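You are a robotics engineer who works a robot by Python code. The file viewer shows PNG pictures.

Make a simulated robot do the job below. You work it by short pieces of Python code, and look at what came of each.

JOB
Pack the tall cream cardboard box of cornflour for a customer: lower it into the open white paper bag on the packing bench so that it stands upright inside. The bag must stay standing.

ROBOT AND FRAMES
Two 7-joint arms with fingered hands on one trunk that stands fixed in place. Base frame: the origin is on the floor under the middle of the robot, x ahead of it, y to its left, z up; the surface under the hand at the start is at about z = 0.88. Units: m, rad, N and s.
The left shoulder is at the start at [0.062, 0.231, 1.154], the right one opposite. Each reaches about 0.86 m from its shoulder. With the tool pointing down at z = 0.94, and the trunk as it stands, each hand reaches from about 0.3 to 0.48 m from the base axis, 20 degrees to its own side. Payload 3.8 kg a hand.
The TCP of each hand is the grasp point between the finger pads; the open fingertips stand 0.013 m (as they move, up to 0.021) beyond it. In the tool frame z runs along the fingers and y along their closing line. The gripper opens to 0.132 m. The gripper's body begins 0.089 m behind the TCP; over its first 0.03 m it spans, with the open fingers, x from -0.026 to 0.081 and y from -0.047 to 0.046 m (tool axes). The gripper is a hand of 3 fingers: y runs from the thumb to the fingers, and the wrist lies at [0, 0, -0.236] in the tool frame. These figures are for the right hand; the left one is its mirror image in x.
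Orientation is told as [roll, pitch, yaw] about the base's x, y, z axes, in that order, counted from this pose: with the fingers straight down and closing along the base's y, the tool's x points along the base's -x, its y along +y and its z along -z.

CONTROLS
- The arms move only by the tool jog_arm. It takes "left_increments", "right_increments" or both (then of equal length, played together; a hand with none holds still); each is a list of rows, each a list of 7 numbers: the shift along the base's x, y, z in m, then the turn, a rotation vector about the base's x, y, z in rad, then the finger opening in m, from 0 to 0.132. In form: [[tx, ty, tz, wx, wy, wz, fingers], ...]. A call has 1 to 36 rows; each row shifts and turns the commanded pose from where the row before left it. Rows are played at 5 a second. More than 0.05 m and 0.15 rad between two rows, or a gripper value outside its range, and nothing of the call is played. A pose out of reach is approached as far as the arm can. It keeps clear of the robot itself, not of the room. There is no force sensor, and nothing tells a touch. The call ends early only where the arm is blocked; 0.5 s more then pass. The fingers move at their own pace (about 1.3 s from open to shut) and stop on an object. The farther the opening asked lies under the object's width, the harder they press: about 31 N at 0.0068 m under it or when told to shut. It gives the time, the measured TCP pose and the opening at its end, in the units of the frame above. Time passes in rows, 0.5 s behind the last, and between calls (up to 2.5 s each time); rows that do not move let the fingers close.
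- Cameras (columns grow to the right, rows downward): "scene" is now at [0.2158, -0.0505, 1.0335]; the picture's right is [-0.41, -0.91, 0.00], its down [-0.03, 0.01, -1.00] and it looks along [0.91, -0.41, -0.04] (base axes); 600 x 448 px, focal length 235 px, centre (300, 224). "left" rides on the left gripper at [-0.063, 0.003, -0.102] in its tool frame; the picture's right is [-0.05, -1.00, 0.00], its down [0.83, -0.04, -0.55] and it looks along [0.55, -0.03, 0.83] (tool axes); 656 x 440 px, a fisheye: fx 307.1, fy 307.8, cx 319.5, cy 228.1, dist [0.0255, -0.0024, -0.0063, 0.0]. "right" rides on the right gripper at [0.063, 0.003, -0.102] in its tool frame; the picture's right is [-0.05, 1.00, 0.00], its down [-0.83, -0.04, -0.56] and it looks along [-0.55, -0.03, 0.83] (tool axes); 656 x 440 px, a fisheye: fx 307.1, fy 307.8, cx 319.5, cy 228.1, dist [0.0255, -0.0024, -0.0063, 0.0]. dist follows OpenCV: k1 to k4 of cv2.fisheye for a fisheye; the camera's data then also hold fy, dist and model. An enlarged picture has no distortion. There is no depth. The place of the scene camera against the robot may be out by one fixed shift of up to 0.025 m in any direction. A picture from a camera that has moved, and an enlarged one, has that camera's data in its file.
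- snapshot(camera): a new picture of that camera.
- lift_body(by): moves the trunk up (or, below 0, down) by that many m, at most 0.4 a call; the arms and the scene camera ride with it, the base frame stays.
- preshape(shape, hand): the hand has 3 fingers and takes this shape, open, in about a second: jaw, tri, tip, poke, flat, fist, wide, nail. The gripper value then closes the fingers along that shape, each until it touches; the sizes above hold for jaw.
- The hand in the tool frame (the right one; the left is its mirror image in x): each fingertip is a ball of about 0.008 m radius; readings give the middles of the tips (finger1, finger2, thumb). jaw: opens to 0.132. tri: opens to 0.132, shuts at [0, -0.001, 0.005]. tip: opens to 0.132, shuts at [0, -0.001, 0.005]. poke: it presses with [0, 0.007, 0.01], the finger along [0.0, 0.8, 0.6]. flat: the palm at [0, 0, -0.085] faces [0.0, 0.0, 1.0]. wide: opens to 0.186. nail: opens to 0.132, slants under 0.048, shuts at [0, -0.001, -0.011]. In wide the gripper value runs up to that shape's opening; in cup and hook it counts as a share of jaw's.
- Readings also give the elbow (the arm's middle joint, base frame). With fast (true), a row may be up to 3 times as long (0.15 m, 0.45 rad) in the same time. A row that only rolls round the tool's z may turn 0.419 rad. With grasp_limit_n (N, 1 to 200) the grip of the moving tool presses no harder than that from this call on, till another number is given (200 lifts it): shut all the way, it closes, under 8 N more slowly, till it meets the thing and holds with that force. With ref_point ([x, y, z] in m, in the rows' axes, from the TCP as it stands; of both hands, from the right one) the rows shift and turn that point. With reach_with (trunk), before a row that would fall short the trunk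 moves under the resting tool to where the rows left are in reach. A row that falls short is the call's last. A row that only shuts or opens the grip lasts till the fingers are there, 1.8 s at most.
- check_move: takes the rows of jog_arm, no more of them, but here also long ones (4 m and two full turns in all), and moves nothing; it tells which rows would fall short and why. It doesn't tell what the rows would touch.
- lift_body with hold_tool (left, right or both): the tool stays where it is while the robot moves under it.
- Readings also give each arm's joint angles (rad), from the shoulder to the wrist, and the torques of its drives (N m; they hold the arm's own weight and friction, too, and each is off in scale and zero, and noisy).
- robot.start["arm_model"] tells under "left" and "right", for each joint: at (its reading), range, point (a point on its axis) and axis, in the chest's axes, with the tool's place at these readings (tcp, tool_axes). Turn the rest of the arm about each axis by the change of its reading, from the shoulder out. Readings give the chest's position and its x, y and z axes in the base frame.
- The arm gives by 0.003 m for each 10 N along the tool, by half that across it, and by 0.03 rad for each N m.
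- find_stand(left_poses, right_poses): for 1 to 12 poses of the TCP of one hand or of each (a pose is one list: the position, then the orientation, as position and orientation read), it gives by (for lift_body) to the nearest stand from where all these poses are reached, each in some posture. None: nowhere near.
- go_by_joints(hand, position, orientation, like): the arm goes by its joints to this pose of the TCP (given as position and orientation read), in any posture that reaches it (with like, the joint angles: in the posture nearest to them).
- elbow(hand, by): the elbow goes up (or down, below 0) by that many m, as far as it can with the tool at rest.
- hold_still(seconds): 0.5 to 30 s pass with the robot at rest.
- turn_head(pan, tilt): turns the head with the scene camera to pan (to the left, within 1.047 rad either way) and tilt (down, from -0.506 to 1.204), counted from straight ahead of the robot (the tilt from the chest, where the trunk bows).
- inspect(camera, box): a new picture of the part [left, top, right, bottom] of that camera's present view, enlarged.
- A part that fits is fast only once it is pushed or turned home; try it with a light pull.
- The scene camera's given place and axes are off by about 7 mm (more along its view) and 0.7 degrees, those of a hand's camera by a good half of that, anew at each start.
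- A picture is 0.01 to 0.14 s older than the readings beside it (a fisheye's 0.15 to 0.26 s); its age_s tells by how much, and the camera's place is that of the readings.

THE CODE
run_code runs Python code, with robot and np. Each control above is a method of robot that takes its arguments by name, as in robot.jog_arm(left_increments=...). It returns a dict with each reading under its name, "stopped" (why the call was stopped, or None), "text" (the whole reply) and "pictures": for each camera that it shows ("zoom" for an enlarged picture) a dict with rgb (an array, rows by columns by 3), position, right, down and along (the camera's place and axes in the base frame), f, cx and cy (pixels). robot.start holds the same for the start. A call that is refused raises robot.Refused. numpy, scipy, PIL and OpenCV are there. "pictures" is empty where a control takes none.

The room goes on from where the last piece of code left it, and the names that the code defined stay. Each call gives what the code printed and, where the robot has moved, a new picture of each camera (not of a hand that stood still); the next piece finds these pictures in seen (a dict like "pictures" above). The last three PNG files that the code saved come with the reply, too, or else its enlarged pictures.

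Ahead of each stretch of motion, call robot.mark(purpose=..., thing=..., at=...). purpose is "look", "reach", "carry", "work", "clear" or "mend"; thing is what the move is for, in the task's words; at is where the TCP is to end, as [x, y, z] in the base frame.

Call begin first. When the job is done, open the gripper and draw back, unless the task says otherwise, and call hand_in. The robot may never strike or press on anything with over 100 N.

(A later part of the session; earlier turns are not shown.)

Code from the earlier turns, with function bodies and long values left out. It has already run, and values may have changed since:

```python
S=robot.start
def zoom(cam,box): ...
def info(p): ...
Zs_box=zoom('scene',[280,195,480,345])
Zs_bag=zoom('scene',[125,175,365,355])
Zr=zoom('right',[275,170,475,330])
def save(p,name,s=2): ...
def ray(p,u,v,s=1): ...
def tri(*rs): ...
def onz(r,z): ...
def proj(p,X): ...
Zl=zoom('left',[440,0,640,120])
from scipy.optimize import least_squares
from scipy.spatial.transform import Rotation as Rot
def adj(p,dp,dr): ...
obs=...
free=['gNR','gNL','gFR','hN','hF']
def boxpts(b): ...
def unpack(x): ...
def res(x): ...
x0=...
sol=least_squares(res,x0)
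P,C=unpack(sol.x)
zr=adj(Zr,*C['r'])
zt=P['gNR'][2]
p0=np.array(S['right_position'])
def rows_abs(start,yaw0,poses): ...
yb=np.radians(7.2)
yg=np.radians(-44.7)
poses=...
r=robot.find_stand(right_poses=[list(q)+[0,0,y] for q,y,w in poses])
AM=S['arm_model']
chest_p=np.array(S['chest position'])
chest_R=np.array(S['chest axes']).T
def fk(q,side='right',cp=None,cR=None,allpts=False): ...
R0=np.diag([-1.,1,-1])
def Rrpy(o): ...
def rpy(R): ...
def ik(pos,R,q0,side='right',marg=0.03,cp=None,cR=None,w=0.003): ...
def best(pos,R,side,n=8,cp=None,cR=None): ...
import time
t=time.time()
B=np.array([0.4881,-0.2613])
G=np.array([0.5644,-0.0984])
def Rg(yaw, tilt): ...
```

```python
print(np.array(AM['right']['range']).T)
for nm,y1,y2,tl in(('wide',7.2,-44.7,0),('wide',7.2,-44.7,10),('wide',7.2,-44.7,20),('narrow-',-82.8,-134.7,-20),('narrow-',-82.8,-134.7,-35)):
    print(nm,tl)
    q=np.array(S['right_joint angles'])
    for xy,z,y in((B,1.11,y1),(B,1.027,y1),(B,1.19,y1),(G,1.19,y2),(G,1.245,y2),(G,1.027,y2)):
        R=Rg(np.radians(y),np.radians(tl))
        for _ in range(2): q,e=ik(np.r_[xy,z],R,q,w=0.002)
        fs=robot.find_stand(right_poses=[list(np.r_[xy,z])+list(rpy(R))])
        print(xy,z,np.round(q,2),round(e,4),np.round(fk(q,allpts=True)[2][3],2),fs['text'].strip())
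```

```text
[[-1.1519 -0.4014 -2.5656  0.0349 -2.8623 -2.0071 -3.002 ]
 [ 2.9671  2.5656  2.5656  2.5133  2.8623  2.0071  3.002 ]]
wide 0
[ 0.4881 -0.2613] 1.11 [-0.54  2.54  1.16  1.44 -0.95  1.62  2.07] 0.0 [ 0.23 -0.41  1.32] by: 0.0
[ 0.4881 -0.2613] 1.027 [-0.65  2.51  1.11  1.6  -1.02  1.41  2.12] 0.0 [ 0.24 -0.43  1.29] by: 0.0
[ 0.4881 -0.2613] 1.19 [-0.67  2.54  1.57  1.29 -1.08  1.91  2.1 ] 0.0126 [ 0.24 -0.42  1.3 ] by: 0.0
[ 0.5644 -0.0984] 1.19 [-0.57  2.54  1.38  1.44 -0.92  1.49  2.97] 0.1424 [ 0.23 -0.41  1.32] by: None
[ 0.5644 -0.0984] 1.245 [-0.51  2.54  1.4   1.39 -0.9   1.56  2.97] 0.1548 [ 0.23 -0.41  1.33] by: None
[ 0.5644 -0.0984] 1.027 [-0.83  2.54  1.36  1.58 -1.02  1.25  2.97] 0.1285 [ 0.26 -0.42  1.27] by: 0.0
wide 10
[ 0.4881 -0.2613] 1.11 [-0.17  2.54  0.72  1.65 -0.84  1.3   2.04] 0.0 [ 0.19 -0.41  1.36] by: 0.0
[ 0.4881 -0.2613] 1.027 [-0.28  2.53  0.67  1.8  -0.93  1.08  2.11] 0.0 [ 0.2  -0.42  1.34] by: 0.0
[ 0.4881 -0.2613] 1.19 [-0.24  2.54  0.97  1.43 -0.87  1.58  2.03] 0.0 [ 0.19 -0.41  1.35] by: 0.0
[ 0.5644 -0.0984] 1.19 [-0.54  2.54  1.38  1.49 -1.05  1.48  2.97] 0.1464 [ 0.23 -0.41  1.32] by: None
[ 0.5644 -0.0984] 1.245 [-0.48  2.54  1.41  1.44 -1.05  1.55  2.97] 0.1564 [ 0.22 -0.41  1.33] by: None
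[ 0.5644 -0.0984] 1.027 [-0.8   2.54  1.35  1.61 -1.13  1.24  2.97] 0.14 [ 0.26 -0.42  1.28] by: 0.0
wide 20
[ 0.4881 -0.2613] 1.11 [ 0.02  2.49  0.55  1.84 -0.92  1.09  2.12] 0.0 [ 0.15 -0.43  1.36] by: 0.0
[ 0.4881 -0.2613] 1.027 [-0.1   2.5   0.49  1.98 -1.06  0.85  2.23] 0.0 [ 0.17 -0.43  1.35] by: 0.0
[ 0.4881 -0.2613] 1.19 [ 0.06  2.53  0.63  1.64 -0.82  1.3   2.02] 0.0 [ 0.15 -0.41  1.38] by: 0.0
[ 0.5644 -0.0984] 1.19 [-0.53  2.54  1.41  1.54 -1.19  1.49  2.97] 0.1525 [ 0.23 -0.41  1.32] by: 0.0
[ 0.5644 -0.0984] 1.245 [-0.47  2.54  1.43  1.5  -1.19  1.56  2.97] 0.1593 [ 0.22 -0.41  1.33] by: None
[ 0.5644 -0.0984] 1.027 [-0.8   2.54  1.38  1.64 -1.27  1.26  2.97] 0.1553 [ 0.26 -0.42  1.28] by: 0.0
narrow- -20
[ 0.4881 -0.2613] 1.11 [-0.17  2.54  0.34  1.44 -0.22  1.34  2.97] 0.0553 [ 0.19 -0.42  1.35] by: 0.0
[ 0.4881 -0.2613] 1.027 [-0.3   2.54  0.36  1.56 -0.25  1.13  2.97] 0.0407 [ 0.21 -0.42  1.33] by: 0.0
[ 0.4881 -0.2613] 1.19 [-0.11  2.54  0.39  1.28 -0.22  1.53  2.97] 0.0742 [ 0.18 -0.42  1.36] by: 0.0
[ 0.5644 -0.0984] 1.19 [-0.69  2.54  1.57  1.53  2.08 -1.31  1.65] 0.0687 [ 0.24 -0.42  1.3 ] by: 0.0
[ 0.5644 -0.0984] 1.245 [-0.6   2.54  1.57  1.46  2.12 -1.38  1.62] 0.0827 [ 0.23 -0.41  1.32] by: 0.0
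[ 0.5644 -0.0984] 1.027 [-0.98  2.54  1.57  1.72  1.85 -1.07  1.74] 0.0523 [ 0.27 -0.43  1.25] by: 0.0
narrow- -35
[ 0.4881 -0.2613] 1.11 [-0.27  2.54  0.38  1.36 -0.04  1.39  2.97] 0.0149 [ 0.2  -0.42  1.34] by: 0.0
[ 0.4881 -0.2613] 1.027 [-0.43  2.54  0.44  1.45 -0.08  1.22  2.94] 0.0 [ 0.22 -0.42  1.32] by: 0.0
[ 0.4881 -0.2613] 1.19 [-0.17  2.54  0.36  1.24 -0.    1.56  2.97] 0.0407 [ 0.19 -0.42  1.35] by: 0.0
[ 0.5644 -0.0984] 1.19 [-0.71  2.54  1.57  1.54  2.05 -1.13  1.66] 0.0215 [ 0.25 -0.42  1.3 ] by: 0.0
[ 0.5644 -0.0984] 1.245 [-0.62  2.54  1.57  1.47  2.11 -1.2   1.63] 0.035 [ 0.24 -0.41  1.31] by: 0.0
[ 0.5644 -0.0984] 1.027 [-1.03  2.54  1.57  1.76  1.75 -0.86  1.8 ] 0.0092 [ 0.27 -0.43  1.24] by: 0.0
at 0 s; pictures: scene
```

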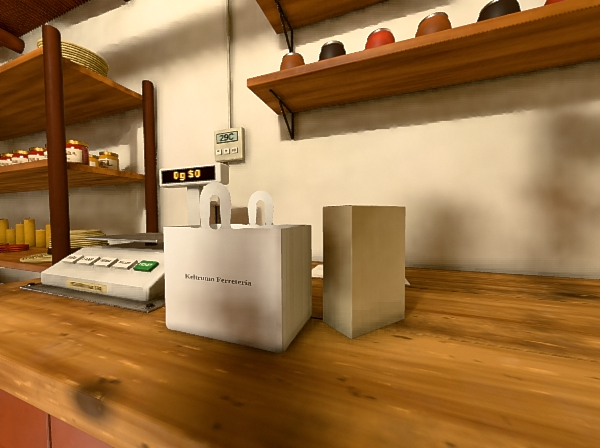

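```python
def fkJ(q,side,cp=None,cR=None):
    p,R,pts,axs=fk(q,side,cp,cR,True)
    J=np.array([np.r_[np.cross(a,p-o),a] for o,a in zip(pts,axs)]).T
    return p,R,J,pts
def ik2(pos,R,q0,side='right',cp=None,cR=None,marg=0.02,it=80,center=0.0):
    lim=np.array(AM[side]['range']);lo=lim[:,0]+marg;hi=lim[:,1]-marg;mid=(lo+hi)/2;half=(hi-lo)/2
    q=np.clip(np.array(q0,float),lo,hi);W=np.array([1,1,1,.3,.3,.3])
    for k in range(it):
        p,Rt,J,_=fkJ(q,side,cp,cR)
        e=np.r_[pos-p,Rot.from_matrix(R@Rt.T).as_rotvec()]*W;J=J*W[:,None]
        if np.linalg.norm(e)<1e-4 and (center==0 or k>it//2):break
        act=np.ones(7,bool)
        g=-center*np.sign(q-mid)*np.exp(-(half-abs(q-mid))/0.2) if k<it//2 else np.zeros(7)
        for _ in range(4):
            Ja=J*act;Ji=Ja.T@np.linalg.inv(Ja@Ja.T+1e-4*np.eye(6))
            dq=Ji@e+(np.eye(7)-np.linalg.pinv(Ja)@Ja)@(g*act)
            bad=((q<=lo+1e-9)&(dq<0))|((q>=hi-1e-9)&(dq>0))
            if not (bad&act).any():break
            act&=~bad
        n=abs(dq).max()
        if n>0.3:dq*=0.3/n
        q=np.clip(q+dq,lo,hi)
    p,Rt=fk(q,side,cp,cR)
    return q,np.linalg.norm(np.r_[pos-p,0.3*Rot.from_matrix(R@Rt.T).as_rotvec()])
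def margin(q,side='right'):
    lim=np.array(AM[side]['range']);return np.minimum(q-lim[:,0],lim[:,1]-q).min()
def allsol(pos,R,side='right',n=14,cp=None,cR=None):
    lim=np.array(AM[side]['range']);rng=np.random.default_rng(1);out=[]
    for k in range(n):
        q,e=ik2(pos,R,rng.uniform(lim[:,0],lim[:,1]),side,cp,cR,center=0.4,it=60)
        if e<1e-3 and not any(abs(q-o).max()<0.5 for o in out):out.append(q)
    return out
t=time.time()
for tl in(0,10):
  for xy,z,y in((B,1.027,7.2),(B,1.19,7.2),(G,1.19,-44.7),(G,1.245,-44.7),(G,1.027,-44.7)):
    print(tl,xy,z,round(time.time()-t))
    for q in allsol(np.r_[xy,z],Rg(np.radians(y),np.radians(tl))):
        print('   ',np.round(q,2),round(margin(q),2),np.round(fk(q,allpts=True)[2][3],2))
```

```text
0 [ 0.4881 -0.2613] 1.027 0
    [-0.7   2.5   1.18  1.59 -1.05  1.44  2.13] 0.07 [ 0.24 -0.43  1.29]
    [ 2.3   1.37 -1.76  1.78  1.98 -1.48 -0.89] 0.52 [ 0.26 -0.46  1.28]
    [ 2.    1.37 -1.36  1.78 -1.27  1.64  2.31] 0.37 [ 0.27 -0.47  1.23]
    [ 2.57 -0.2   2.15  1.77  1.2   1.51  0.49] 0.21 [ 0.29 -0.04  1.27]
    [ 2.59 -0.18  2.18  1.77 -1.96 -1.48 -2.64] 0.22 [ 0.29 -0.04  1.28]
    [-0.59  2.53  1.03  1.6   2.17 -1.38 -1.04] 0.04 [ 0.24 -0.42  1.3 ]
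0 [ 0.4881 -0.2613] 1.19 0
    [ 2.61  1.27 -1.8   1.44  2.16 -1.81 -1.02] 0.2 [ 0.25 -0.42  1.34]
    [ 2.61  1.27 -1.79  1.44 -0.98  1.81  2.12] 0.19 [ 0.25 -0.42  1.34]
    [ 2.75 -0.03  2.02  1.44  0.98  1.8   0.64] 0.21 [ 0.27 -0.07  1.34]
    [ 2.75 -0.03  2.02  1.44 -2.17 -1.8  -2.5 ] 0.21 [ 0.27 -0.07  1.34]
0 [ 0.5644 -0.0984] 1.19 1
    [ 2.55  0.71 -1.82  0.89  2.26 -1.79 -0.13] 0.22 [ 0.32 -0.26  1.34]
    [ 2.69  0.65 -2.21  0.88 -0.57  1.68  2.89] 0.12 [ 0.3  -0.23  1.37]
    [ 2.69 -0.05  2.21  0.88 -2.03 -1.89 -1.  ] 0.12 [ 0.29 -0.07  1.32]
0 [ 0.5644 -0.0984] 1.245 2
    [ 2.61  0.57 -1.93  0.54  2.34 -1.95 -0.29] 0.06 [ 0.32 -0.21  1.35]
    [ 2.66  0.54 -2.15  0.54 -0.61  1.91  2.8 ] 0.09 [ 0.31 -0.2   1.36]
    [ 2.7   0.15  2.39  0.54 -2.19 -1.99 -0.8 ] 0.02 [ 0.3  -0.12  1.35]
0 [ 0.5644 -0.0984] 1.027 3
    [ 2.31  0.83 -1.76  1.31  2.08 -1.46  0.08] 0.55 [ 0.35 -0.31  1.28]
    [ 2.05  0.82 -1.31  1.31 -1.36  1.7  -2.98] 0.03 [ 0.37 -0.32  1.22]
    [ 2.62  0.66 -2.38  1.3  -0.54  1.19  2.95] 0.05 [ 0.32 -0.25  1.35]
    [ 2.57 -0.3   2.26  1.3  -1.89 -1.59 -1.19] 0.1 [ 0.28 -0.01  1.25]
10 [ 0.4881 -0.2613] 1.027 4
    [-0.57  2.41  1.07  1.79 -1.14  1.25  2.23] 0.16 [ 0.21 -0.45  1.3 ]
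    [ 2.3   1.48 -1.73  1.95  1.84 -1.36 -0.8 ] 0.56 [ 0.24 -0.48  1.27]
    [ 1.79  1.44 -1.08  1.94 -1.42  1.6   2.4 ] 0.4 [ 0.26 -0.49  1.21]
    [ 2.65 -0.23  2.19  1.94 -1.81 -1.39 -2.76] 0.18 [ 0.27 -0.02  1.28]
    [ 2.65 -0.22  2.2   1.94  1.33  1.38  0.38] 0.18 [ 0.27 -0.02  1.28]
10 [ 0.4881 -0.2613] 1.19 4
    [-0.39  2.49  1.2   1.42 -0.98  1.66  2.08] 0.07 [ 0.21 -0.42  1.33]
    [ 2.55  1.39 -1.64  1.62  2.03 -1.72 -0.92] 0.28 [ 0.23 -0.45  1.32]
    [ 2.49  1.39 -1.55  1.62 -1.13  1.75  2.23] 0.26 [ 0.24 -0.45  1.32]
    [ 2.75 -0.11  1.93  1.62 -2.01 -1.73 -2.61] 0.21 [ 0.26 -0.05  1.33]
    [ 2.73 -0.12  1.9   1.62  1.15  1.75  0.52] 0.23 [ 0.27 -0.05  1.33]
10 [ 0.5644 -0.0984] 1.19 5
    [ 2.59  0.73 -1.81  1.05  2.12 -1.73 -0.03] 0.28 [ 0.32 -0.26  1.36]
    [ 2.78  0.64 -2.26  1.04 -0.67  1.56  2.96] 0.04 [ 0.28 -0.23  1.39]
    [ 2.73 -0.19  2.13  1.04 -2.04 -1.77 -1.06] 0.21 [ 0.26 -0.03  1.31]
10 [ 0.5644 -0.0984] 1.245 5
    [ 2.67  0.63 -1.89  0.79  2.19 -1.85 -0.17] 0.16 [ 0.3  -0.23  1.37]
    [ 2.76  0.59 -2.17  0.79 -0.71  1.76  2.89] 0.11 [ 0.29 -0.21  1.38]
10 [ 0.5644 -0.0984] 1.027 6
    [ 2.36  0.81 -1.79  1.43  1.94 -1.44  0.21] 0.57 [ 0.35 -0.3   1.3 ]
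    [ 2.16  0.83 -1.47  1.43 -1.41  1.63 -2.88] 0.12 [ 0.36 -0.31  1.25]
    [ 2.67 -0.38  2.37  1.42 -1.98 -1.39 -1.16] 0.02 [0.25 0.01 1.26]
at 0 s; pictures: none, as the robot has not moved
```

```python
def fs(pos,R):
    return robot.find_stand(right_poses=[list(pos)+list(rpy(R))])['text'].strip().replace('by: ','')
for tl in(0,10,15,20,30):
    print(tl,[(z,fs(np.r_[G,z],Rg(yg,np.radians(tl)))) for z in(1.027,1.1,1.15,1.17,1.19,1.21,1.245)])
for z in (1.19,1.245):
  for tl in (0,10,20):
    d=np.r_[G,z]-p0;rv=Rot.from_matrix(Rg(yg,np.radians(tl))@R0.T).as_rotvec()
    print(z,tl,robot.check_move(right_increments=[list(d)+list(rv)+[.132]])['text'].split('\n')[0])
```

```text
0 [(1.027, '0.0'), (1.1, '0.0'), (1.15, 'None'), (1.17, 'None'), (1.19, 'None'), (1.21, 'None'), (1.245, 'None')]
10 [(1.027, '0.0'), (1.1, '0.0'), (1.15, '0.0'), (1.17, '0.0'), (1.19, 'None'), (1.21, 'None'), (1.245, 'None')]
15 [(1.027, '0.0'), (1.1, '0.0'), (1.15, '0.0'), (1.17, '0.0'), (1.19, '0.0'), (1.21, 'None'), (1.245, 'None')]
20 [(1.027, '0.0'), (1.1, '0.0'), (1.15, '0.0'), (1.17, '0.0'), (1.19, '0.0'), (1.21, '0.0'), (1.245, 'None')]
30 [(1.027, '0.0'), (1.1, '0.0'), (1.15, '0.0'), (1.17, '0.0'), (1.19, '0.0'), (1.21, '0.0'), (1.245, '0.0')]
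1.19 0 right hand would fall short: row 1 (row 1: joint 2, 6 at its end (1 is at the shoulder); short by 0.232 m and 0.506 rad; another posture of the arm reaches the last pose; with reach_with the robot looks for a place from which the rows are in reach)
1.19 10 right hand would fall short: row 1 (row 1: joint 2, 6 at its end (1 is at the shoulder); short by 0.23 m and 0.524 rad; another posture of the arm reaches the last pose; with reach_with the robot looks for a place from which the rows are in reach)
1.19 20 right hand would fall short: row 1 (row 1: joint 2, 6 at its end (1 is at the shoulder); short by 0.226 m and 0.541 rad; another posture of the arm reaches the last pose; with reach_with the robot looks for a place from which the rows are in reach)
1.245 0 right hand would fall short: row 1 (row 1: joint 2, 6 at its end (1 is at the shoulder); short by 0.251 m and 0.576 rad; another posture of the arm reaches the last pose; with reach_with the robot looks for a place from which the rows are in reach)
1.245 10 right hand would fall short: row 1 (row 1: joint 2, 6 at its end (1 is at the shoulder); short by 0.242 m and 0.576 rad; another posture of the arm reaches the last pose; with reach_with the robot looks for a place from which the rows are in reach)
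1.245 20 right hand would fall short: row 1 (row 1: joint 2, 6 at its end (1 is at the shoulder); short by 0.237 m and 0.593 rad; another posture of the arm reaches the last pose; with reach_with the robot looks for a place from which the rows are in reach)
at 0 s; pictures: scene
```

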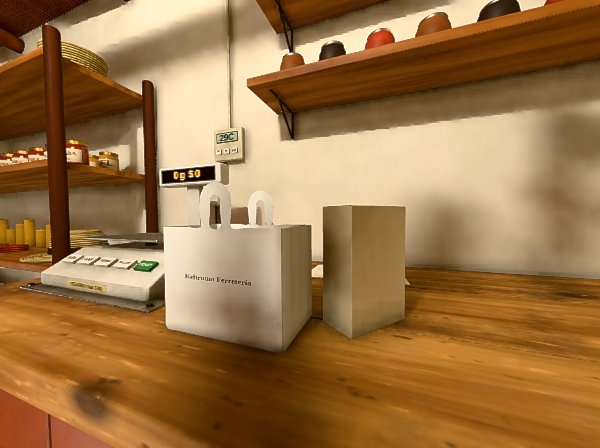

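```python
qs=np.array(S['right_joint angles'])
def Rw(yaw,tilt,flip):
    R=Rg(yaw,tilt)
    return R@np.diag([-1.,-1,1]) if flip else R
for nm,flip,seed in(('opt1',0,[2.3,1.37,-1.6,1.78,-1.2,1.5,2.3]),('opt2',1,[2.3,1.37,-1.6,1.78,-1.2,1.5,-0.9]),('wristflip',0,[2.3,1.37,-1.76,1.78,1.98,-1.48,-.89])):
  for tl in (8,15):
    print(nm,tl);q=np.array(seed);T=np.radians(tl);first=None
    for xy,z,y in((B,1.12,7.2),(B,1.027,7.2),(B,1.19,7.2),(np.array([.487,-.177]),1.195,-44.7),(G,1.195,-44.7),(G,1.027,-44.7)):
        q,e=ik2(np.r_[xy,z],Rw(np.radians(y),T,flip),q,center=0.3,it=40)
        if first is None:first=q
        print('   ',xy,z,np.round(q,2),round(e,4),round(margin(q),2),np.round(fk(q,allpts=True)[2][3],2))
    if tl==15:
      for s in np.linspace(0,1,7):
        p,R,pts,_=fk(qs+(first-qs)*s,allpts=True);print('      path',np.round(p,3),np.round(R[:,2],2),'wrist',np.round(pts[5],2),'elbow',np.round(pts[3],2))
sc=adj(S['pictures']['scene'],*C['s'])
w1=onz(ray(sc,410,267),0.8815);w2=onz(ray(sc,598,279),0.8815);print(w1,w2)
rc=adj(S['pictures']['right'],*C['r'])
w3=onz(ray(rc,40,178),0.8815);w4=onz(ray(rc,330,364),0.8815);print(w3,w4)
n=np.array([.7071,-.7071,0]);print([w@n for w in(w1,w2,w3,w4)])
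Zsh=zoom('scene',[230,0,600,200]);save(Zsh,'a.png')
```

```text
opt1 8
    [ 0.4881 -0.2613] 1.12 [ 2.39  1.43 -1.6   1.76 -1.17  1.62  2.27] 0.0 0.39 [ 0.24 -0.46  1.29]
    [ 0.4881 -0.2613] 1.027 [ 2.23  1.46 -1.64  1.92 -1.29  1.42  2.33] 0.0 0.59 [ 0.24 -0.48  1.27]
    [ 0.4881 -0.2613] 1.19 [ 2.54  1.37 -1.64  1.59 -1.09  1.75  2.2 ] 0.0 0.26 [ 0.24 -0.44  1.32]
    [ 0.487 -0.177] 1.195 [ 2.95  0.95 -2.31  1.44 -0.71  1.54  2.98] 0.0132 0.02 [ 0.23 -0.32  1.42]
    [ 0.5644 -0.0984] 1.195 [ 2.76  0.64 -2.24  0.99 -0.65  1.6   2.94] 0.0 0.06 [ 0.29 -0.23  1.39]
    [ 0.5644 -0.0984] 1.027 [ 2.73  0.56 -2.53  1.39 -0.52  1.07  2.98] 0.0 0.02 [ 0.3  -0.21  1.37]
opt1 15
    [ 0.4881 -0.2613] 1.12 [ 2.36  1.5  -1.53  1.88 -1.25  1.55  2.33] 0.0 0.46 [ 0.22 -0.48  1.29]
    [ 0.4881 -0.2613] 1.027 [ 2.18  1.53 -1.58  2.03 -1.4   1.35  2.4 ] 0.0 0.48 [ 0.23 -0.49  1.26]
    [ 0.4881 -0.2613] 1.19 [ 2.48  1.44 -1.51  1.71 -1.18  1.7   2.27] 0.0 0.31 [ 0.23 -0.46  1.31]
    [ 0.487 -0.177] 1.195 [ 2.95  0.92 -2.3   1.43 -0.79  1.53  2.98] 0.0306 0.02 [ 0.23 -0.31  1.42]
    [ 0.5644 -0.0984] 1.195 [ 2.84  0.61 -2.32  1.09 -0.68  1.51  2.98] 0.0 0.02 [ 0.27 -0.22  1.4 ]
    [ 0.5644 -0.0984] 1.027 [ 2.75  0.52 -2.55  1.38 -0.56  1.06  2.98] 0.0203 0.02 [ 0.3  -0.2   1.37]
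      path [ 0.273 -0.253  1.309] [ 0. -0. -1.] wrist [ 0.27 -0.25  1.55] elbow [ 0.07 -0.41  1.4 ]
      path [ 0.293 -0.335  1.295] [ 0.14  0.12 -0.98] wrist [ 0.26 -0.36  1.53] elbow [ 0.04 -0.47  1.35]
      path [ 0.325 -0.387  1.254] [ 0.21  0.23 -0.95] wrist [ 0.28 -0.44  1.48] elbow [ 0.04 -0.51  1.3 ]
      path [ 0.37  -0.395  1.202] [ 0.22  0.29 -0.93] wrist [ 0.32 -0.46  1.42] elbow [ 0.08 -0.53  1.26]
      path [ 0.42  -0.362  1.158] [ 0.19  0.29 -0.94] wrist [ 0.37 -0.43  1.38] elbow [ 0.13 -0.54  1.24]
      path [ 0.46  -0.309  1.131] [ 0.19  0.2  -0.96] wrist [ 0.41 -0.36  1.36] elbow [ 0.19 -0.52  1.25]
      path [ 0.488 -0.261  1.12 ] [ 0.26  0.03 -0.97] wrist [ 0.43 -0.27  1.35] elbow [ 0.22 -0.48  1.29]
opt2 8
    [ 0.4881 -0.2613] 1.12 [ 2.39  1.43 -1.6   1.76 -1.17  1.62 -0.87] 0.0 0.39 [ 0.24 -0.46  1.29]
    [ 0.4881 -0.2613] 1.027 [ 2.22  1.46 -1.63  1.92 -1.29  1.42 -0.81] 0.0 0.58 [ 0.24 -0.48  1.26]
    [ 0.4881 -0.2613] 1.19 [ 2.54  1.37 -1.63  1.59 -1.09  1.75 -0.94] 0.0 0.25 [ 0.24 -0.44  1.32]
    [ 0.487 -0.177] 1.195 [ 2.63  1.1  -1.72  1.51 -1.03  1.76  0.11] 0.0 0.24 [ 0.27 -0.37  1.36]
    [ 0.5644 -0.0984] 1.195 [ 2.6   0.72 -1.83  1.   -0.98  1.75 -0.06] 0.0 0.26 [ 0.32 -0.26  1.36]
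    [ 0.5644 -0.0984] 1.027 [ 2.36  0.82 -1.81  1.4  -1.16  1.42  0.18] 0.0 0.58 [ 0.35 -0.3   1.3 ]
opt2 15
    [ 0.4881 -0.2613] 1.12 [ 2.35  1.5  -1.53  1.88 -1.25  1.55 -0.81] 0.0 0.46 [ 0.23 -0.48  1.29]
    [ 0.4881 -0.2613] 1.027 [ 2.17  1.53 -1.56  2.03 -1.4   1.35 -0.74] 0.0 0.48 [ 0.23 -0.49  1.26]
    [ 0.4881 -0.2613] 1.19 [ 2.47  1.44 -1.5   1.71 -1.18  1.7  -0.87] 0.0 0.31 [ 0.23 -0.46  1.31]
    [ 0.487 -0.177] 1.195 [ 2.64  1.1  -1.7   1.59 -1.13  1.77  0.18] 0.0 0.24 [ 0.27 -0.37  1.36]
    [ 0.5644 -0.0984] 1.195 [ 2.61  0.73 -1.8   1.1  -1.1   1.73  0.01] 0.0 0.28 [ 0.31 -0.26  1.36]
    [ 0.5644 -0.0984] 1.027 [ 2.37  0.8  -1.8   1.48 -1.28  1.44  0.28] 0.0 0.57 [ 0.35 -0.29  1.3 ]
      path [ 0.273 -0.253  1.309] [ 0. -0. -1.] wrist [ 0.27 -0.25  1.55] elbow [ 0.07 -0.41  1.4 ]
      path [ 0.293 -0.335  1.295] [ 0.14  0.12 -0.98] wrist [ 0.26 -0.36  1.53] elbow [ 0.04 -0.47  1.35]
      path [ 0.324 -0.387  1.254] [ 0.21  0.23 -0.95] wrist [ 0.28 -0.44  1.48] elbow [ 0.04 -0.51  1.3 ]
      path [ 0.37  -0.395  1.202] [ 0.22  0.29 -0.93] wrist [ 0.32 -0.46  1.42] elbow [ 0.08 -0.53  1.26]
      path [ 0.42  -0.363  1.159] [ 0.19  0.29 -0.94] wrist [ 0.37 -0.43  1.38] elbow [ 0.13 -0.54  1.24]
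      path [ 0.46  -0.309  1.131] [ 0.19  0.2  -0.96] wrist [ 0.41 -0.36  1.36] elbow [ 0.19 -0.52  1.25]
      path [ 0.488 -0.261  1.12 ] [ 0.26  0.03 -0.97] wrist [ 0.43 -0.27  1.35] elbow [ 0.23 -0.48  1.29]
wristflip 8
    [ 0.4881 -0.2613] 1.12 [ 2.41  1.43 -1.62  1.76  1.98 -1.61 -0.88] 0.0 0.4 [ 0.24 -0.46  1.3 ]
    [ 0.4881 -0.2613] 1.027 [ 2.23  1.46 -1.64  1.92  1.85 -1.42 -0.81] 0.0 0.59 [ 0.24 -0.48  1.26]
    [ 0.4881 -0.2613] 1.19 [ 2.53  1.37 -1.62  1.59  2.04 -1.76 -0.93] 0.0 0.25 [ 0.24 -0.45  1.32]
    [ 0.487 -0.177] 1.195 [ 2.62  1.1  -1.71  1.51  2.1  -1.77  0.11] 0.0 0.24 [ 0.27 -0.37  1.36]
    [ 0.5644 -0.0984] 1.195 [ 2.58  0.73 -1.8   1.    2.14 -1.76 -0.05] 0.0 0.25 [ 0.32 -0.26  1.35]
    [ 0.5644 -0.0984] 1.027 [ 2.34  0.82 -1.78  1.4   1.96 -1.44  0.18] 0.0 0.56 [ 0.35 -0.3   1.29]
wristflip 15
    [ 0.4881 -0.2613] 1.12 [ 2.38  1.5  -1.56  1.88  1.9  -1.54 -0.82] 0.0 0.47 [ 0.22 -0.48  1.29]
    [ 0.4881 -0.2613] 1.027 [ 2.19  1.53 -1.58  2.03  1.75 -1.35 -0.74] 0.0 0.48 [ 0.23 -0.49  1.26]
    [ 0.4881 -0.2613] 1.19 [ 2.47  1.44 -1.5   1.71  1.96 -1.7  -0.87] 0.0 0.31 [ 0.23 -0.46  1.31]
    [ 0.487 -0.177] 1.195 [ 2.64  1.1  -1.69  1.59  2.01 -1.77  0.18] 0.0 0.24 [ 0.27 -0.37  1.36]
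    [ 0.5644 -0.0984] 1.195 [ 2.6   0.73 -1.78  1.1   2.03 -1.73  0.02] 0.0 0.27 [ 0.31 -0.26  1.36]
    [ 0.5644 -0.0984] 1.027 [ 2.36  0.8  -1.78  1.48  1.85 -1.45  0.28] 0.0 0.56 [ 0.35 -0.3   1.3 ]
      path [ 0.273 -0.253  1.309] [ 0. -0. -1.] wrist [ 0.27 -0.25  1.55] elbow [ 0.07 -0.41  1.4 ]
      path [ 0.315 -0.191  1.377] [ 0.23  0.74 -0.63] wrist [ 0.26 -0.36  1.53] elbow [ 0.04 -0.47  1.35]
      path [ 0.373 -0.229  1.51 ] [0.41 0.9  0.13] wrist [ 0.28 -0.44  1.48] elbow [ 0.04 -0.51  1.3 ]
      path [ 0.479 -0.343  1.547] [0.67 0.52 0.53] wrist [ 0.32 -0.47  1.42] elbow [ 0.08 -0.53  1.26]
      path [ 0.6   -0.378  1.428] [0.95 0.23 0.21] wrist [ 0.37 -0.43  1.38] elbow [ 0.13 -0.54  1.24]
      path [ 0.615 -0.305  1.242] [ 0.85  0.22 -0.49] wrist [ 0.42 -0.36  1.36] elbow [ 0.19 -0.52  1.25]
      path [ 0.488 -0.261  1.12 ] [ 0.26  0.03 -0.97] wrist [ 0.43 -0.27  1.35] elbow [ 0.22 -0.48  1.29]
[ 0.7198 -0.6272  0.8815] [ 0.4294 -0.9193  0.8815]
[ 0.3756 -0.9633  0.8815] [ 1.0795 -0.2618  0.8815]
[np.float64(0.952408304347055), np.float64(0.9535998087167811), np.float64(0.9467945641714959), np.float64(0.9484060298069728)]
at 0 s; pictures: a.png
```

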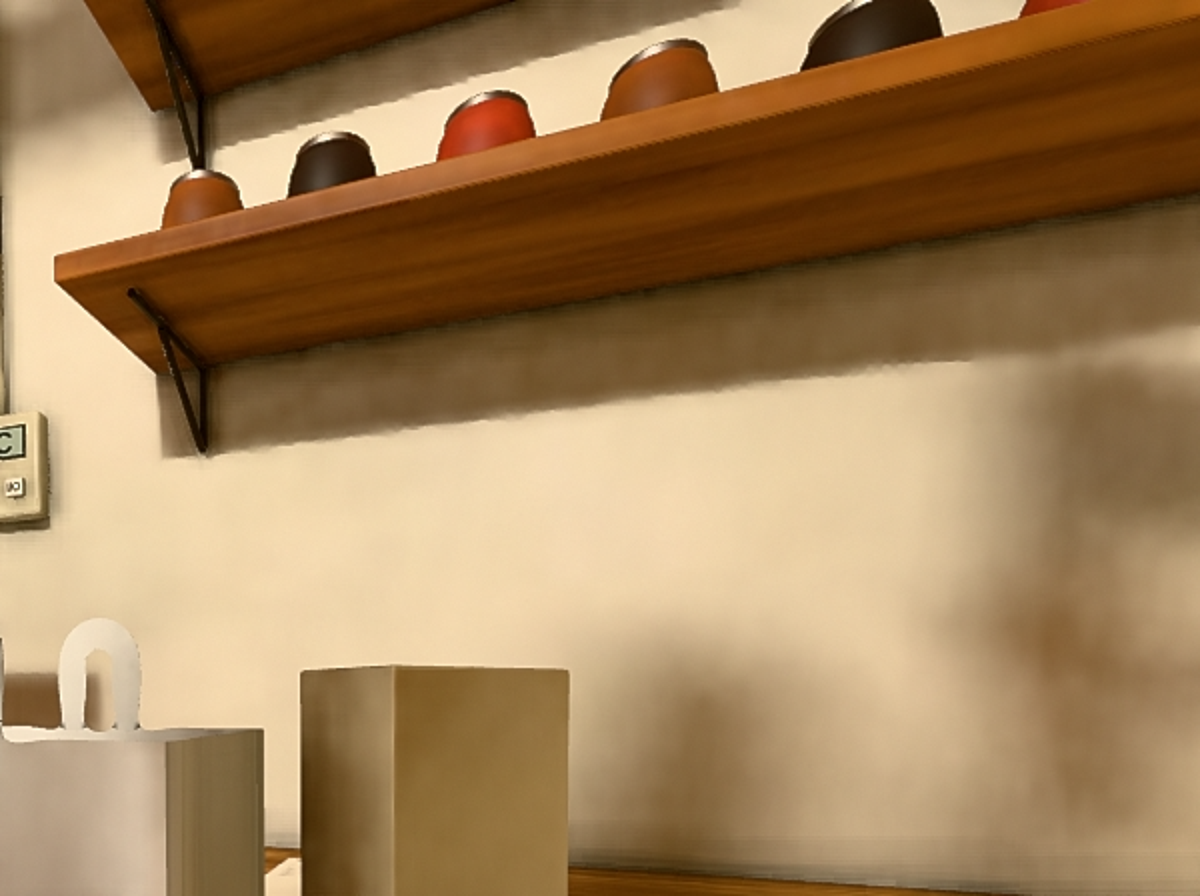

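```python
zs=adj(Zsh,*C['s']);o,d=ray(zs,157,374,2);bk=o+d*(0.95-o@n)/(d@n);fr=onz(ray(zs,55,282,2),bk[2]);print('shelf',bk,fr,fr@n)
T=np.radians(10)
Rb=Rw(yb,T,1);pre=np.r_[B,1.027]-Rb[:,2]*0.095
qpre,e=ik2(pre,Rb,[2.39,1.43,-1.6,1.76,-1.17,1.62,-0.87],center=0.3,it=40);print(pre,rpy(Rb),qpre,e)
mx=max(max(p@n for p in fk(qs+(qpre-qs)*s,allpts=True)[2]+[fk(qs+(qpre-qs)*s)[0]]) for s in np.linspace(0,1,20));print('arm max n',mx)
assert fr@n-mx>0.11
robot.mark(purpose='reach',thing='tall cream cardboard box of cornflour',at=[float(B[0]),float(B[1]),1.027])
r=robot.go_by_joints(hand='right',position=pre.tolist(),orientation=rpy(Rb).tolist(),like=qpre.tolist())
print(r['text'])
```

```text
shelf [ 1.026  -0.3175  1.4009] [ 0.8869 -0.1761  1.4009] 0.7516772666509947
[ 0.4717 -0.2634  1.1206] [ 0.      0.1745 -3.0159] [ 2.3862  1.4919 -1.5621  1.8572 -1.1831  1.6088 -0.8273] 5.869592442623534e-11
arm max n 0.5732110448528139
t: 4.5
left_position: [0.3035, 0.0236, 1.2669]
left_orientation: [-0.003, 0.001, 0.001]
left_width: 0.1318
left_shape: jaw
left_fingertips: [[-0.0133, 0.0738, 0.0058], [0.0119, 0.0738, 0.0051], [-0.0006, -0.0752, 0.0037]]
left_joint angles: [2.73, 0.878, -1.316, 1.602, -0.695, 1.859, -0.072]
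left_joint torques: [10.76, 2.75, 4.22, -4.6, -0.13, 0.08, -0.02]
left_elbow: [0.266, 0.2982, 1.3967]
right_position: [0.4722, -0.2641, 1.1203]
right_orientation: [0.005, 0.172, -3.012]
right_width: 0.132
right_shape: jaw
right_fingertips: [[0.0119, 0.074, 0.0046], [-0.0119, 0.0732, 0.0045], [-0.0005, -0.0757, 0.0038]]
right_joint angles: [2.402, 1.489, -1.588, 1.855, -1.182, 1.602, -0.834]
right_joint torques: [9.97, -1.04, 6.28, -2.6, -0.19, -0.19, 0.02]
right_elbow: [0.223, -0.4768, 1.2932]
trunk travel left (down, up): [-0.425, 0.057]
chest position: [0.0233, -0.0, 1.1293]
chest axes: [[0.9401, 0.0, -0.3409], [0.0, 1.0, 0.0], [0.3409, 0.0, 0.9401]]
head pan, tilt: [-0.421, 0.035]
at 4 s; pictures: scene, right
```

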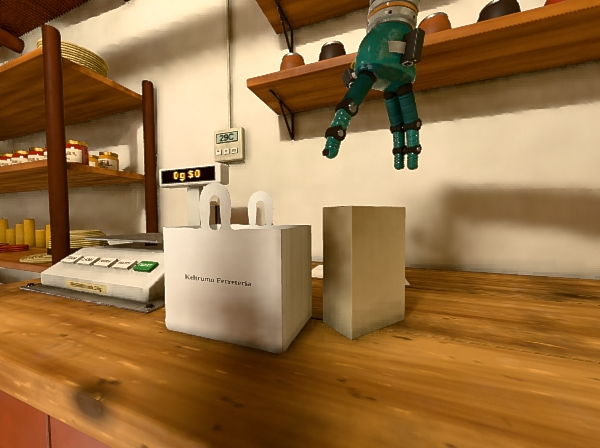

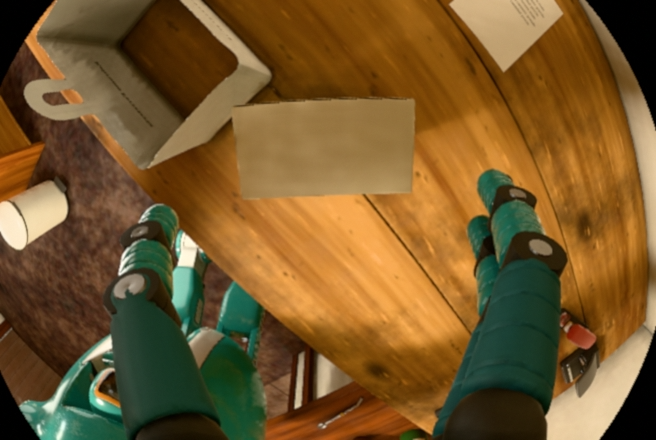

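```python
r1=r
Zr3=zoom('right',[215,60,435,230]);print(info(Zr3));save(Zr3,'a.png')
Zs3=zoom('scene',[270,0,470,230]);print(info(Zs3));save(Zs3,'b.png')
Zr4=zoom('right',[10,0,290,180]);print(info(Zr4));save(Zr4,'c.png')
for k in('b_tn','b_tl','b_tf','b_tr'):print(k,proj(adj(Zr3,np.zeros(3),np.zeros(3)),P[k])*2+.5)
for k in('gNR','gFR','gNL','gFL','hN','hF'):print(k,proj(Zr4,P[k])*2+.5)
Rn=Rrpy(r1['right_orientation'])
for tp in r1['right_fingertips']:
    X=np.array(r1['right_position'])+Rn@np.array(tp);print(X,proj(adj(Zs3,*C['s']),X)*2+.5)
```

```text
{'position': [0.5155, -0.2599, 1.2311], 'right': [0.0763, -0.997, -0.0057], 'down': [-0.9119, -0.0721, 0.4039], 'along': [-0.4031, -0.0257, -0.9148], 'f': 792.0, 'cx': 309.8, 'cy': 576.6, 'age_s': 0.193, 'rgb': (656, 656, 3)}
{'position': [0.216, -0.0506, 1.0343], 'right': [-0.4081, -0.9129, 0.0001], 'down': [-0.0327, 0.0145, -0.9994], 'along': [0.9124, -0.4078, -0.0358], 'f': 456.9, 'cx': 163.7, 'cy': 436.3, 'age_s': 0.033, 'rgb': (448, 600, 3)}
{'position': [0.5155, -0.2599, 1.2311], 'right': [0.0763, -0.997, -0.0057], 'down': [-0.9119, -0.0721, 0.4039], 'along': [-0.4031, -0.0257, -0.9148], 'f': 320.4, 'cx': 686.9, 'cy': 686.9, 'age_s': 0.193, 'rgb': (656, 656, 3)}
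b_tn [188.1599 990.8115]
b_tl [100.4981 465.3436]
b_tf [1127.1203  409.5688]
b_tr [1088.1471  949.5372]
gNR [ 948.1611 1233.9083]
gFR [1173.3151  976.2571]
gNL [315.189  668.2936]
gFL [490.5693 176.8999]
hN [344.937  906.4747]
hF [602.3191 391.3832]
[ 0.4941 -0.3359  1.1182] [714.753  642.9128]
[ 0.4707 -0.3381  1.1142] [766.774 641.517]
[ 0.4626 -0.189   1.1161] [450.9449 588.5687]
at 4 s; pictures: a.png, b.png, c.png
```

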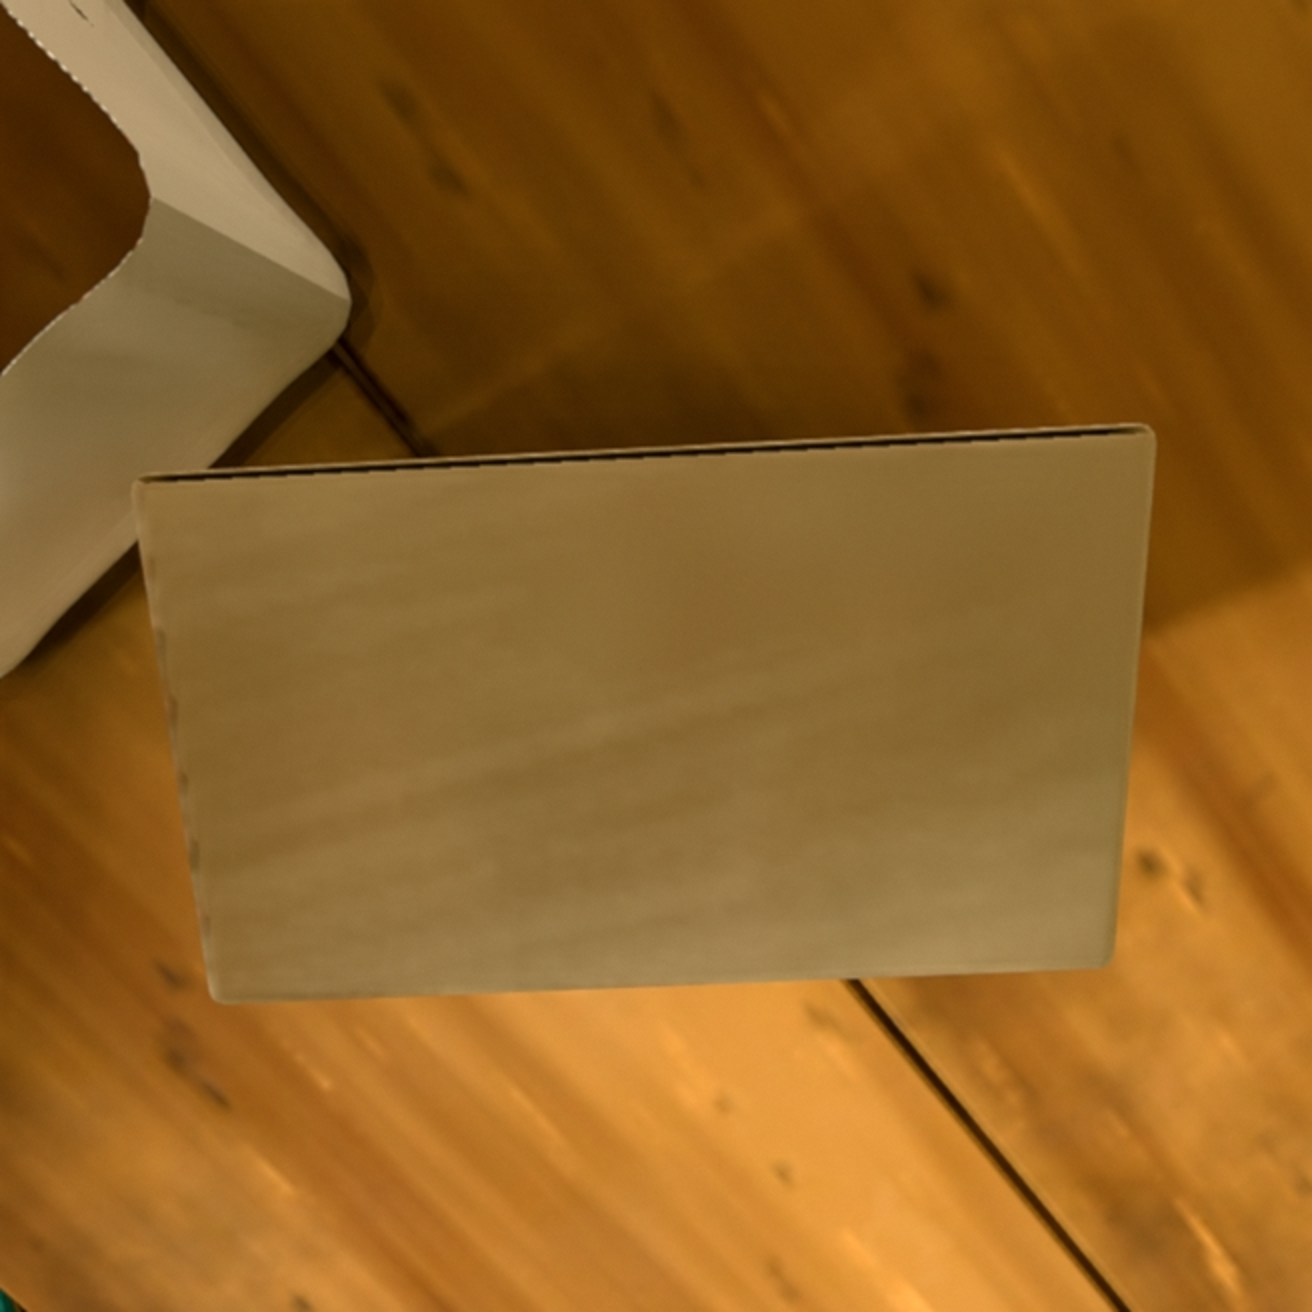

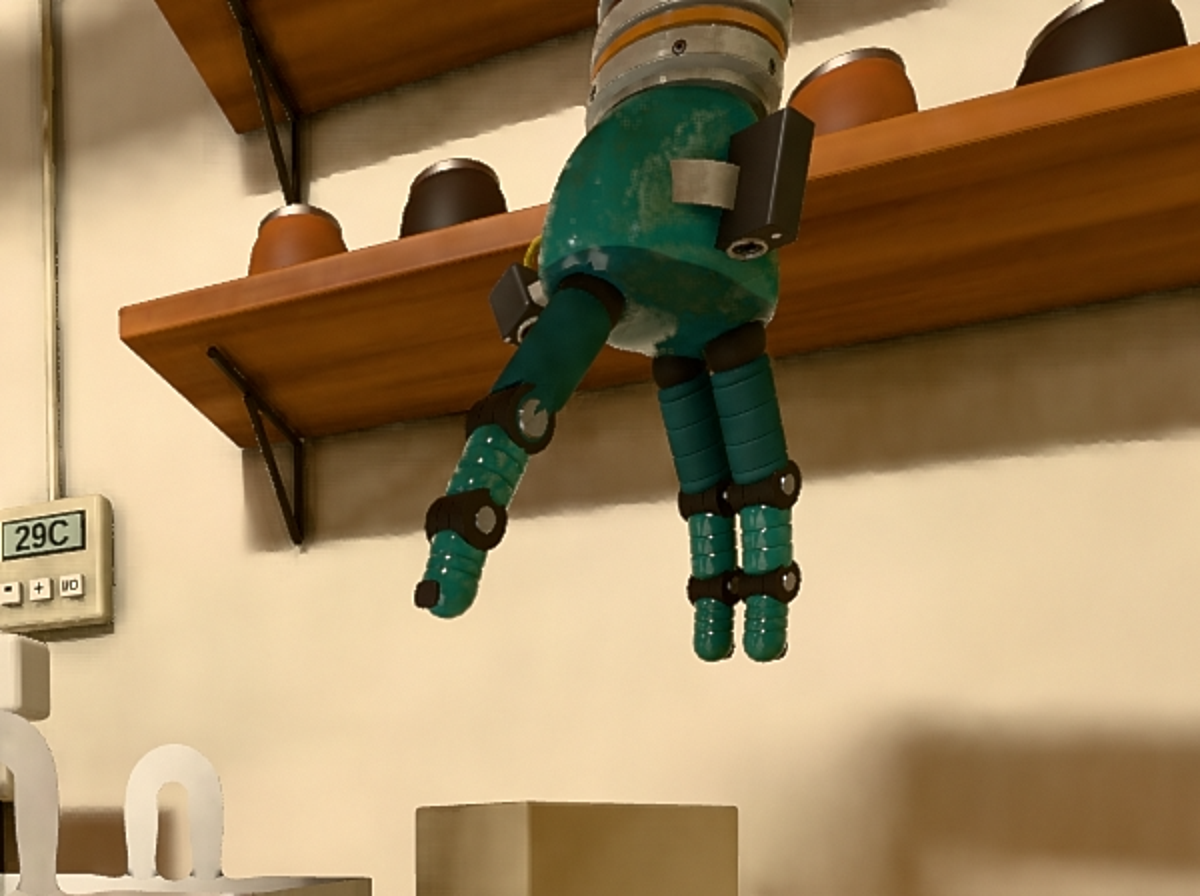

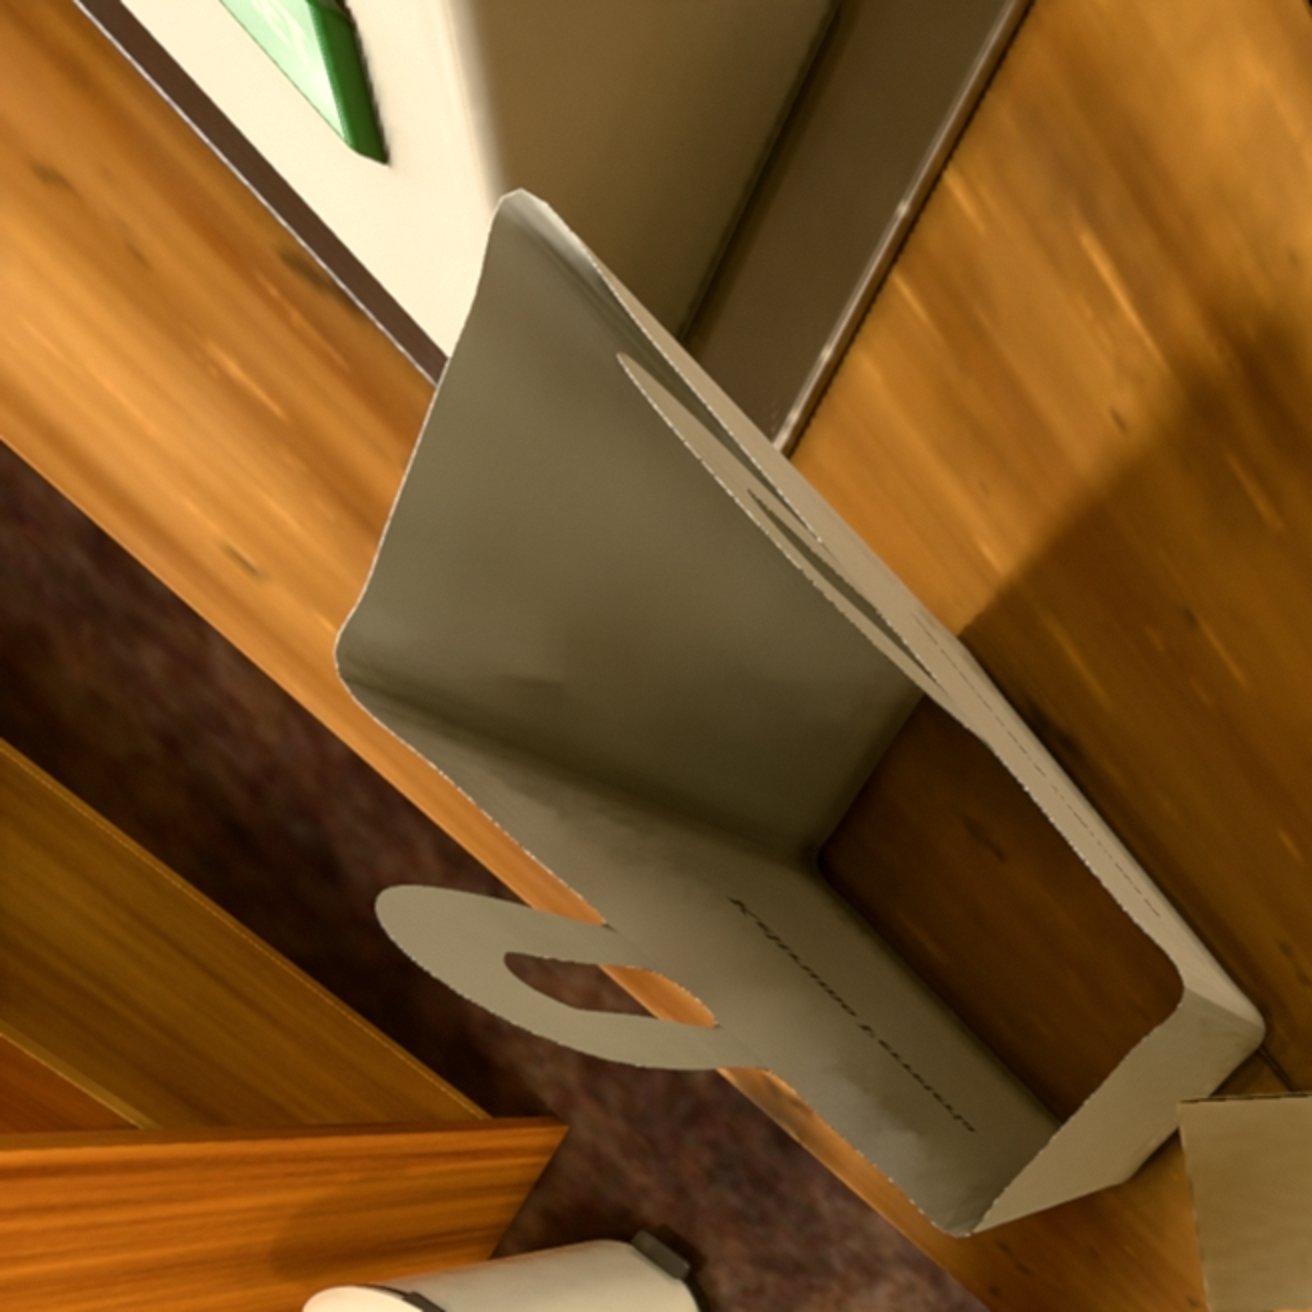

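```python
def Rcam(p): return np.array([p['right'],p['down'],p['along']]).T
obs2=[o for o in obs if not (o[0]=='hN' and o[1]=='l') and o[0]!='paper']+[('b_tl','r',Zr3,(131,476)),('b_tf','r',Zr3,(1157,422)),('b_tr','r',Zr3,(1112,967)),('b_tn','r',Zr3,(212,1004)),
('gNR','r',Zr4,(960,1236)),('gFR','r',Zr4,(1184,990)),('gNL','r',Zr4,(336,660)),('gFL','r',Zr4,(518,189)),('gFL','r',Zr,(912,1012)),('hN','r',Zr4,(377,900)),('hF','r',Zr4,(620,355))]
tips=[np.array(r1['right_position'])+Rn@np.array(tp) for tp in r1['right_fingertips']]
tipobs=[(713,641),(766,639),(450,590)]
free=['gNR','gNL','gFR','hN','hF','gFL']
def adjc(p,dp,dr): # errors in camera axes
    Rc=Rcam(p);return adj(p,Rc@dp,Rc@dr)
def res2(x):
    P,C=unpack(x);r=[]
    for nme,c,p,uv in obs2:
        uvv=(np.array(uv)+.5)/2-.5
        r+=list((proj(adjc(p,*C[c]),P[nme])-uvv)/((1.5 if p is not Zr3 else 3) if nme[0]=='b' else 4))
    for X,uv in zip(tips,tipobs): r+=list((proj(adjc(Zs3,*C['s']),X)-((np.array(uv)+.5)/2-.5))/2.5)
    r+=list(C['s'][0]/0.014)+list(C['s'][1]/0.008)
    for c in 'rl': r+=list(C[c][0]/0.003)+list(C[c][1]/0.005)
    r.append((x[5]-0.88)/0.006)
    return np.array(r)
x0=np.r_[sol.x[:7],np.zeros(18),sol.x[25:],P['gFL']]
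sol2=least_squares(res2,x0,loss='soft_l1');P,C=unpack(sol2.x)
print(sol2.x[:7],np.degrees(sol2.x[2]));print(C);print(np.round(sol2.fun,1))
for k in free:print(k,P[k])
for a,b in(('gNR','gNL'),('gFR','gFL'),('gNR','gFR'),('gNL','gFL'),('hN','hF')):
    d=P[b]-P[a];print(a,b,np.linalg.norm(d),np.degrees(np.arctan2(d[1],d[0])))
print((P['gNR']+P['gNL']+P['gFR']+P['gFL'])/4,(P['hN']+P['hF'])/2)
zs3=adjc(Zs3,*C['s']);tp=np.array(r1['right_position'])
for xt,L in((0,[(450,590),(466,520),(510,415),(590,300)]),(-.012,[(766,639),(768,582),(765,488),(735,345)]),(.012,[(713,641),(712,586),(706,500),(680,372)])):
    for uv in L:
        o,d=ray(zs3,*uv,2);o=Rn.T@(o-tp);d=Rn.T@d;print(o+d*(xt-o[0])/d[0],end=' ')
    print()
```

```text
[ 0.4876 -0.2617  0.1255  0.1074  0.0581  0.8815  0.1677] 7.191335276165867
{'s': (array([-0.0141, -0.0021, -0.0077]), array([0.0018, 0.0053, 0.005 ])), 'r': (array([-0.002 , -0.0004,  0.0008]), array([ 0.0031, -0.0028, -0.0026])), 'l': (array([-0.0009,  0.0005,  0.0001]), array([-0.0004,  0.0009,  0.0002]))}
[-0.2  0.   0.7 -0.2  0.2  0.4 -0.2 -0.2  0.4 -0.8 -0.1  0.7 -0.9 -0.6
  0.2 -0.2  0.5  0.1 -0.1 -0.6  0.1  0.   0.8  0.6 -0.3 -0.1 -0.2 -0.1
  0.6  0.2 -0.1 -0.3 -0.4  0.1  0.3  0.  -0.8 -0.1  0.3  0.7  0.3 -0.2
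 -1.7  0.3 -2.2 -0.1 -0.6 -0.4  0.1  0.5  0.1  0.2 -2.5  1.3 -1.2  0.6
  0.4  0.  -0.1  0.4 -0.2  0.1 -0.   0.1  0.3 -0.5  0.2 -0.2 -0.2  0.1
  0.  -0.8 -0.2  0.3 -0.1 -0.  -0.1 -0.1 -0.1  0.8 -0.1  0.2  0.1  0.2
 -0.1  0.3 -0.3 -0.4 -1.  -0.1 -0.5  0.2  0.7  0.6 -0.7 -0.1  0.3  0.6
 -0.6 -0.5 -0.3  0.2  0.  -0.1  0.2  0.   0.3]
gNR [ 0.4621 -0.1242  1.0223]
gNL [0.5913 0.0035 1.0207]
gFR [ 0.5393 -0.2008  1.0229]
hN [ 0.5337 -0.0578  1.0796]
hF [ 0.6087 -0.1341  1.0801]
gFL [ 0.6657 -0.0741  1.0216]
gNR gNL 0.18159579053454075 44.659743530051756
gFR gFL 0.1789041785037144 45.060670935407245
gNR gFR 0.10872733149407075 -44.80209394786803
gNL gFL 0.10748587622767443 -46.231730222506364
hN hF 0.10697436095842354 -45.49088266813414
[ 0.5646 -0.0989  1.0219] [ 0.5712 -0.096   1.0798]
[ 0.     -0.0747  0.0042] [ 0.     -0.0712 -0.0173] [ 0.     -0.0581 -0.0509] [ 0.     -0.03   -0.0916] 
[-0.012   0.0731  0.0039] [-0.012   0.0685 -0.0168] [-0.012   0.0576 -0.0488] [-0.012   0.0287 -0.0901] 
[0.012  0.0736 0.0043] [ 0.012   0.0677 -0.0167] [ 0.012   0.0562 -0.0476] [ 0.012   0.0311 -0.0878]
at 4 s; pictures: none, as the robot has not moved
```

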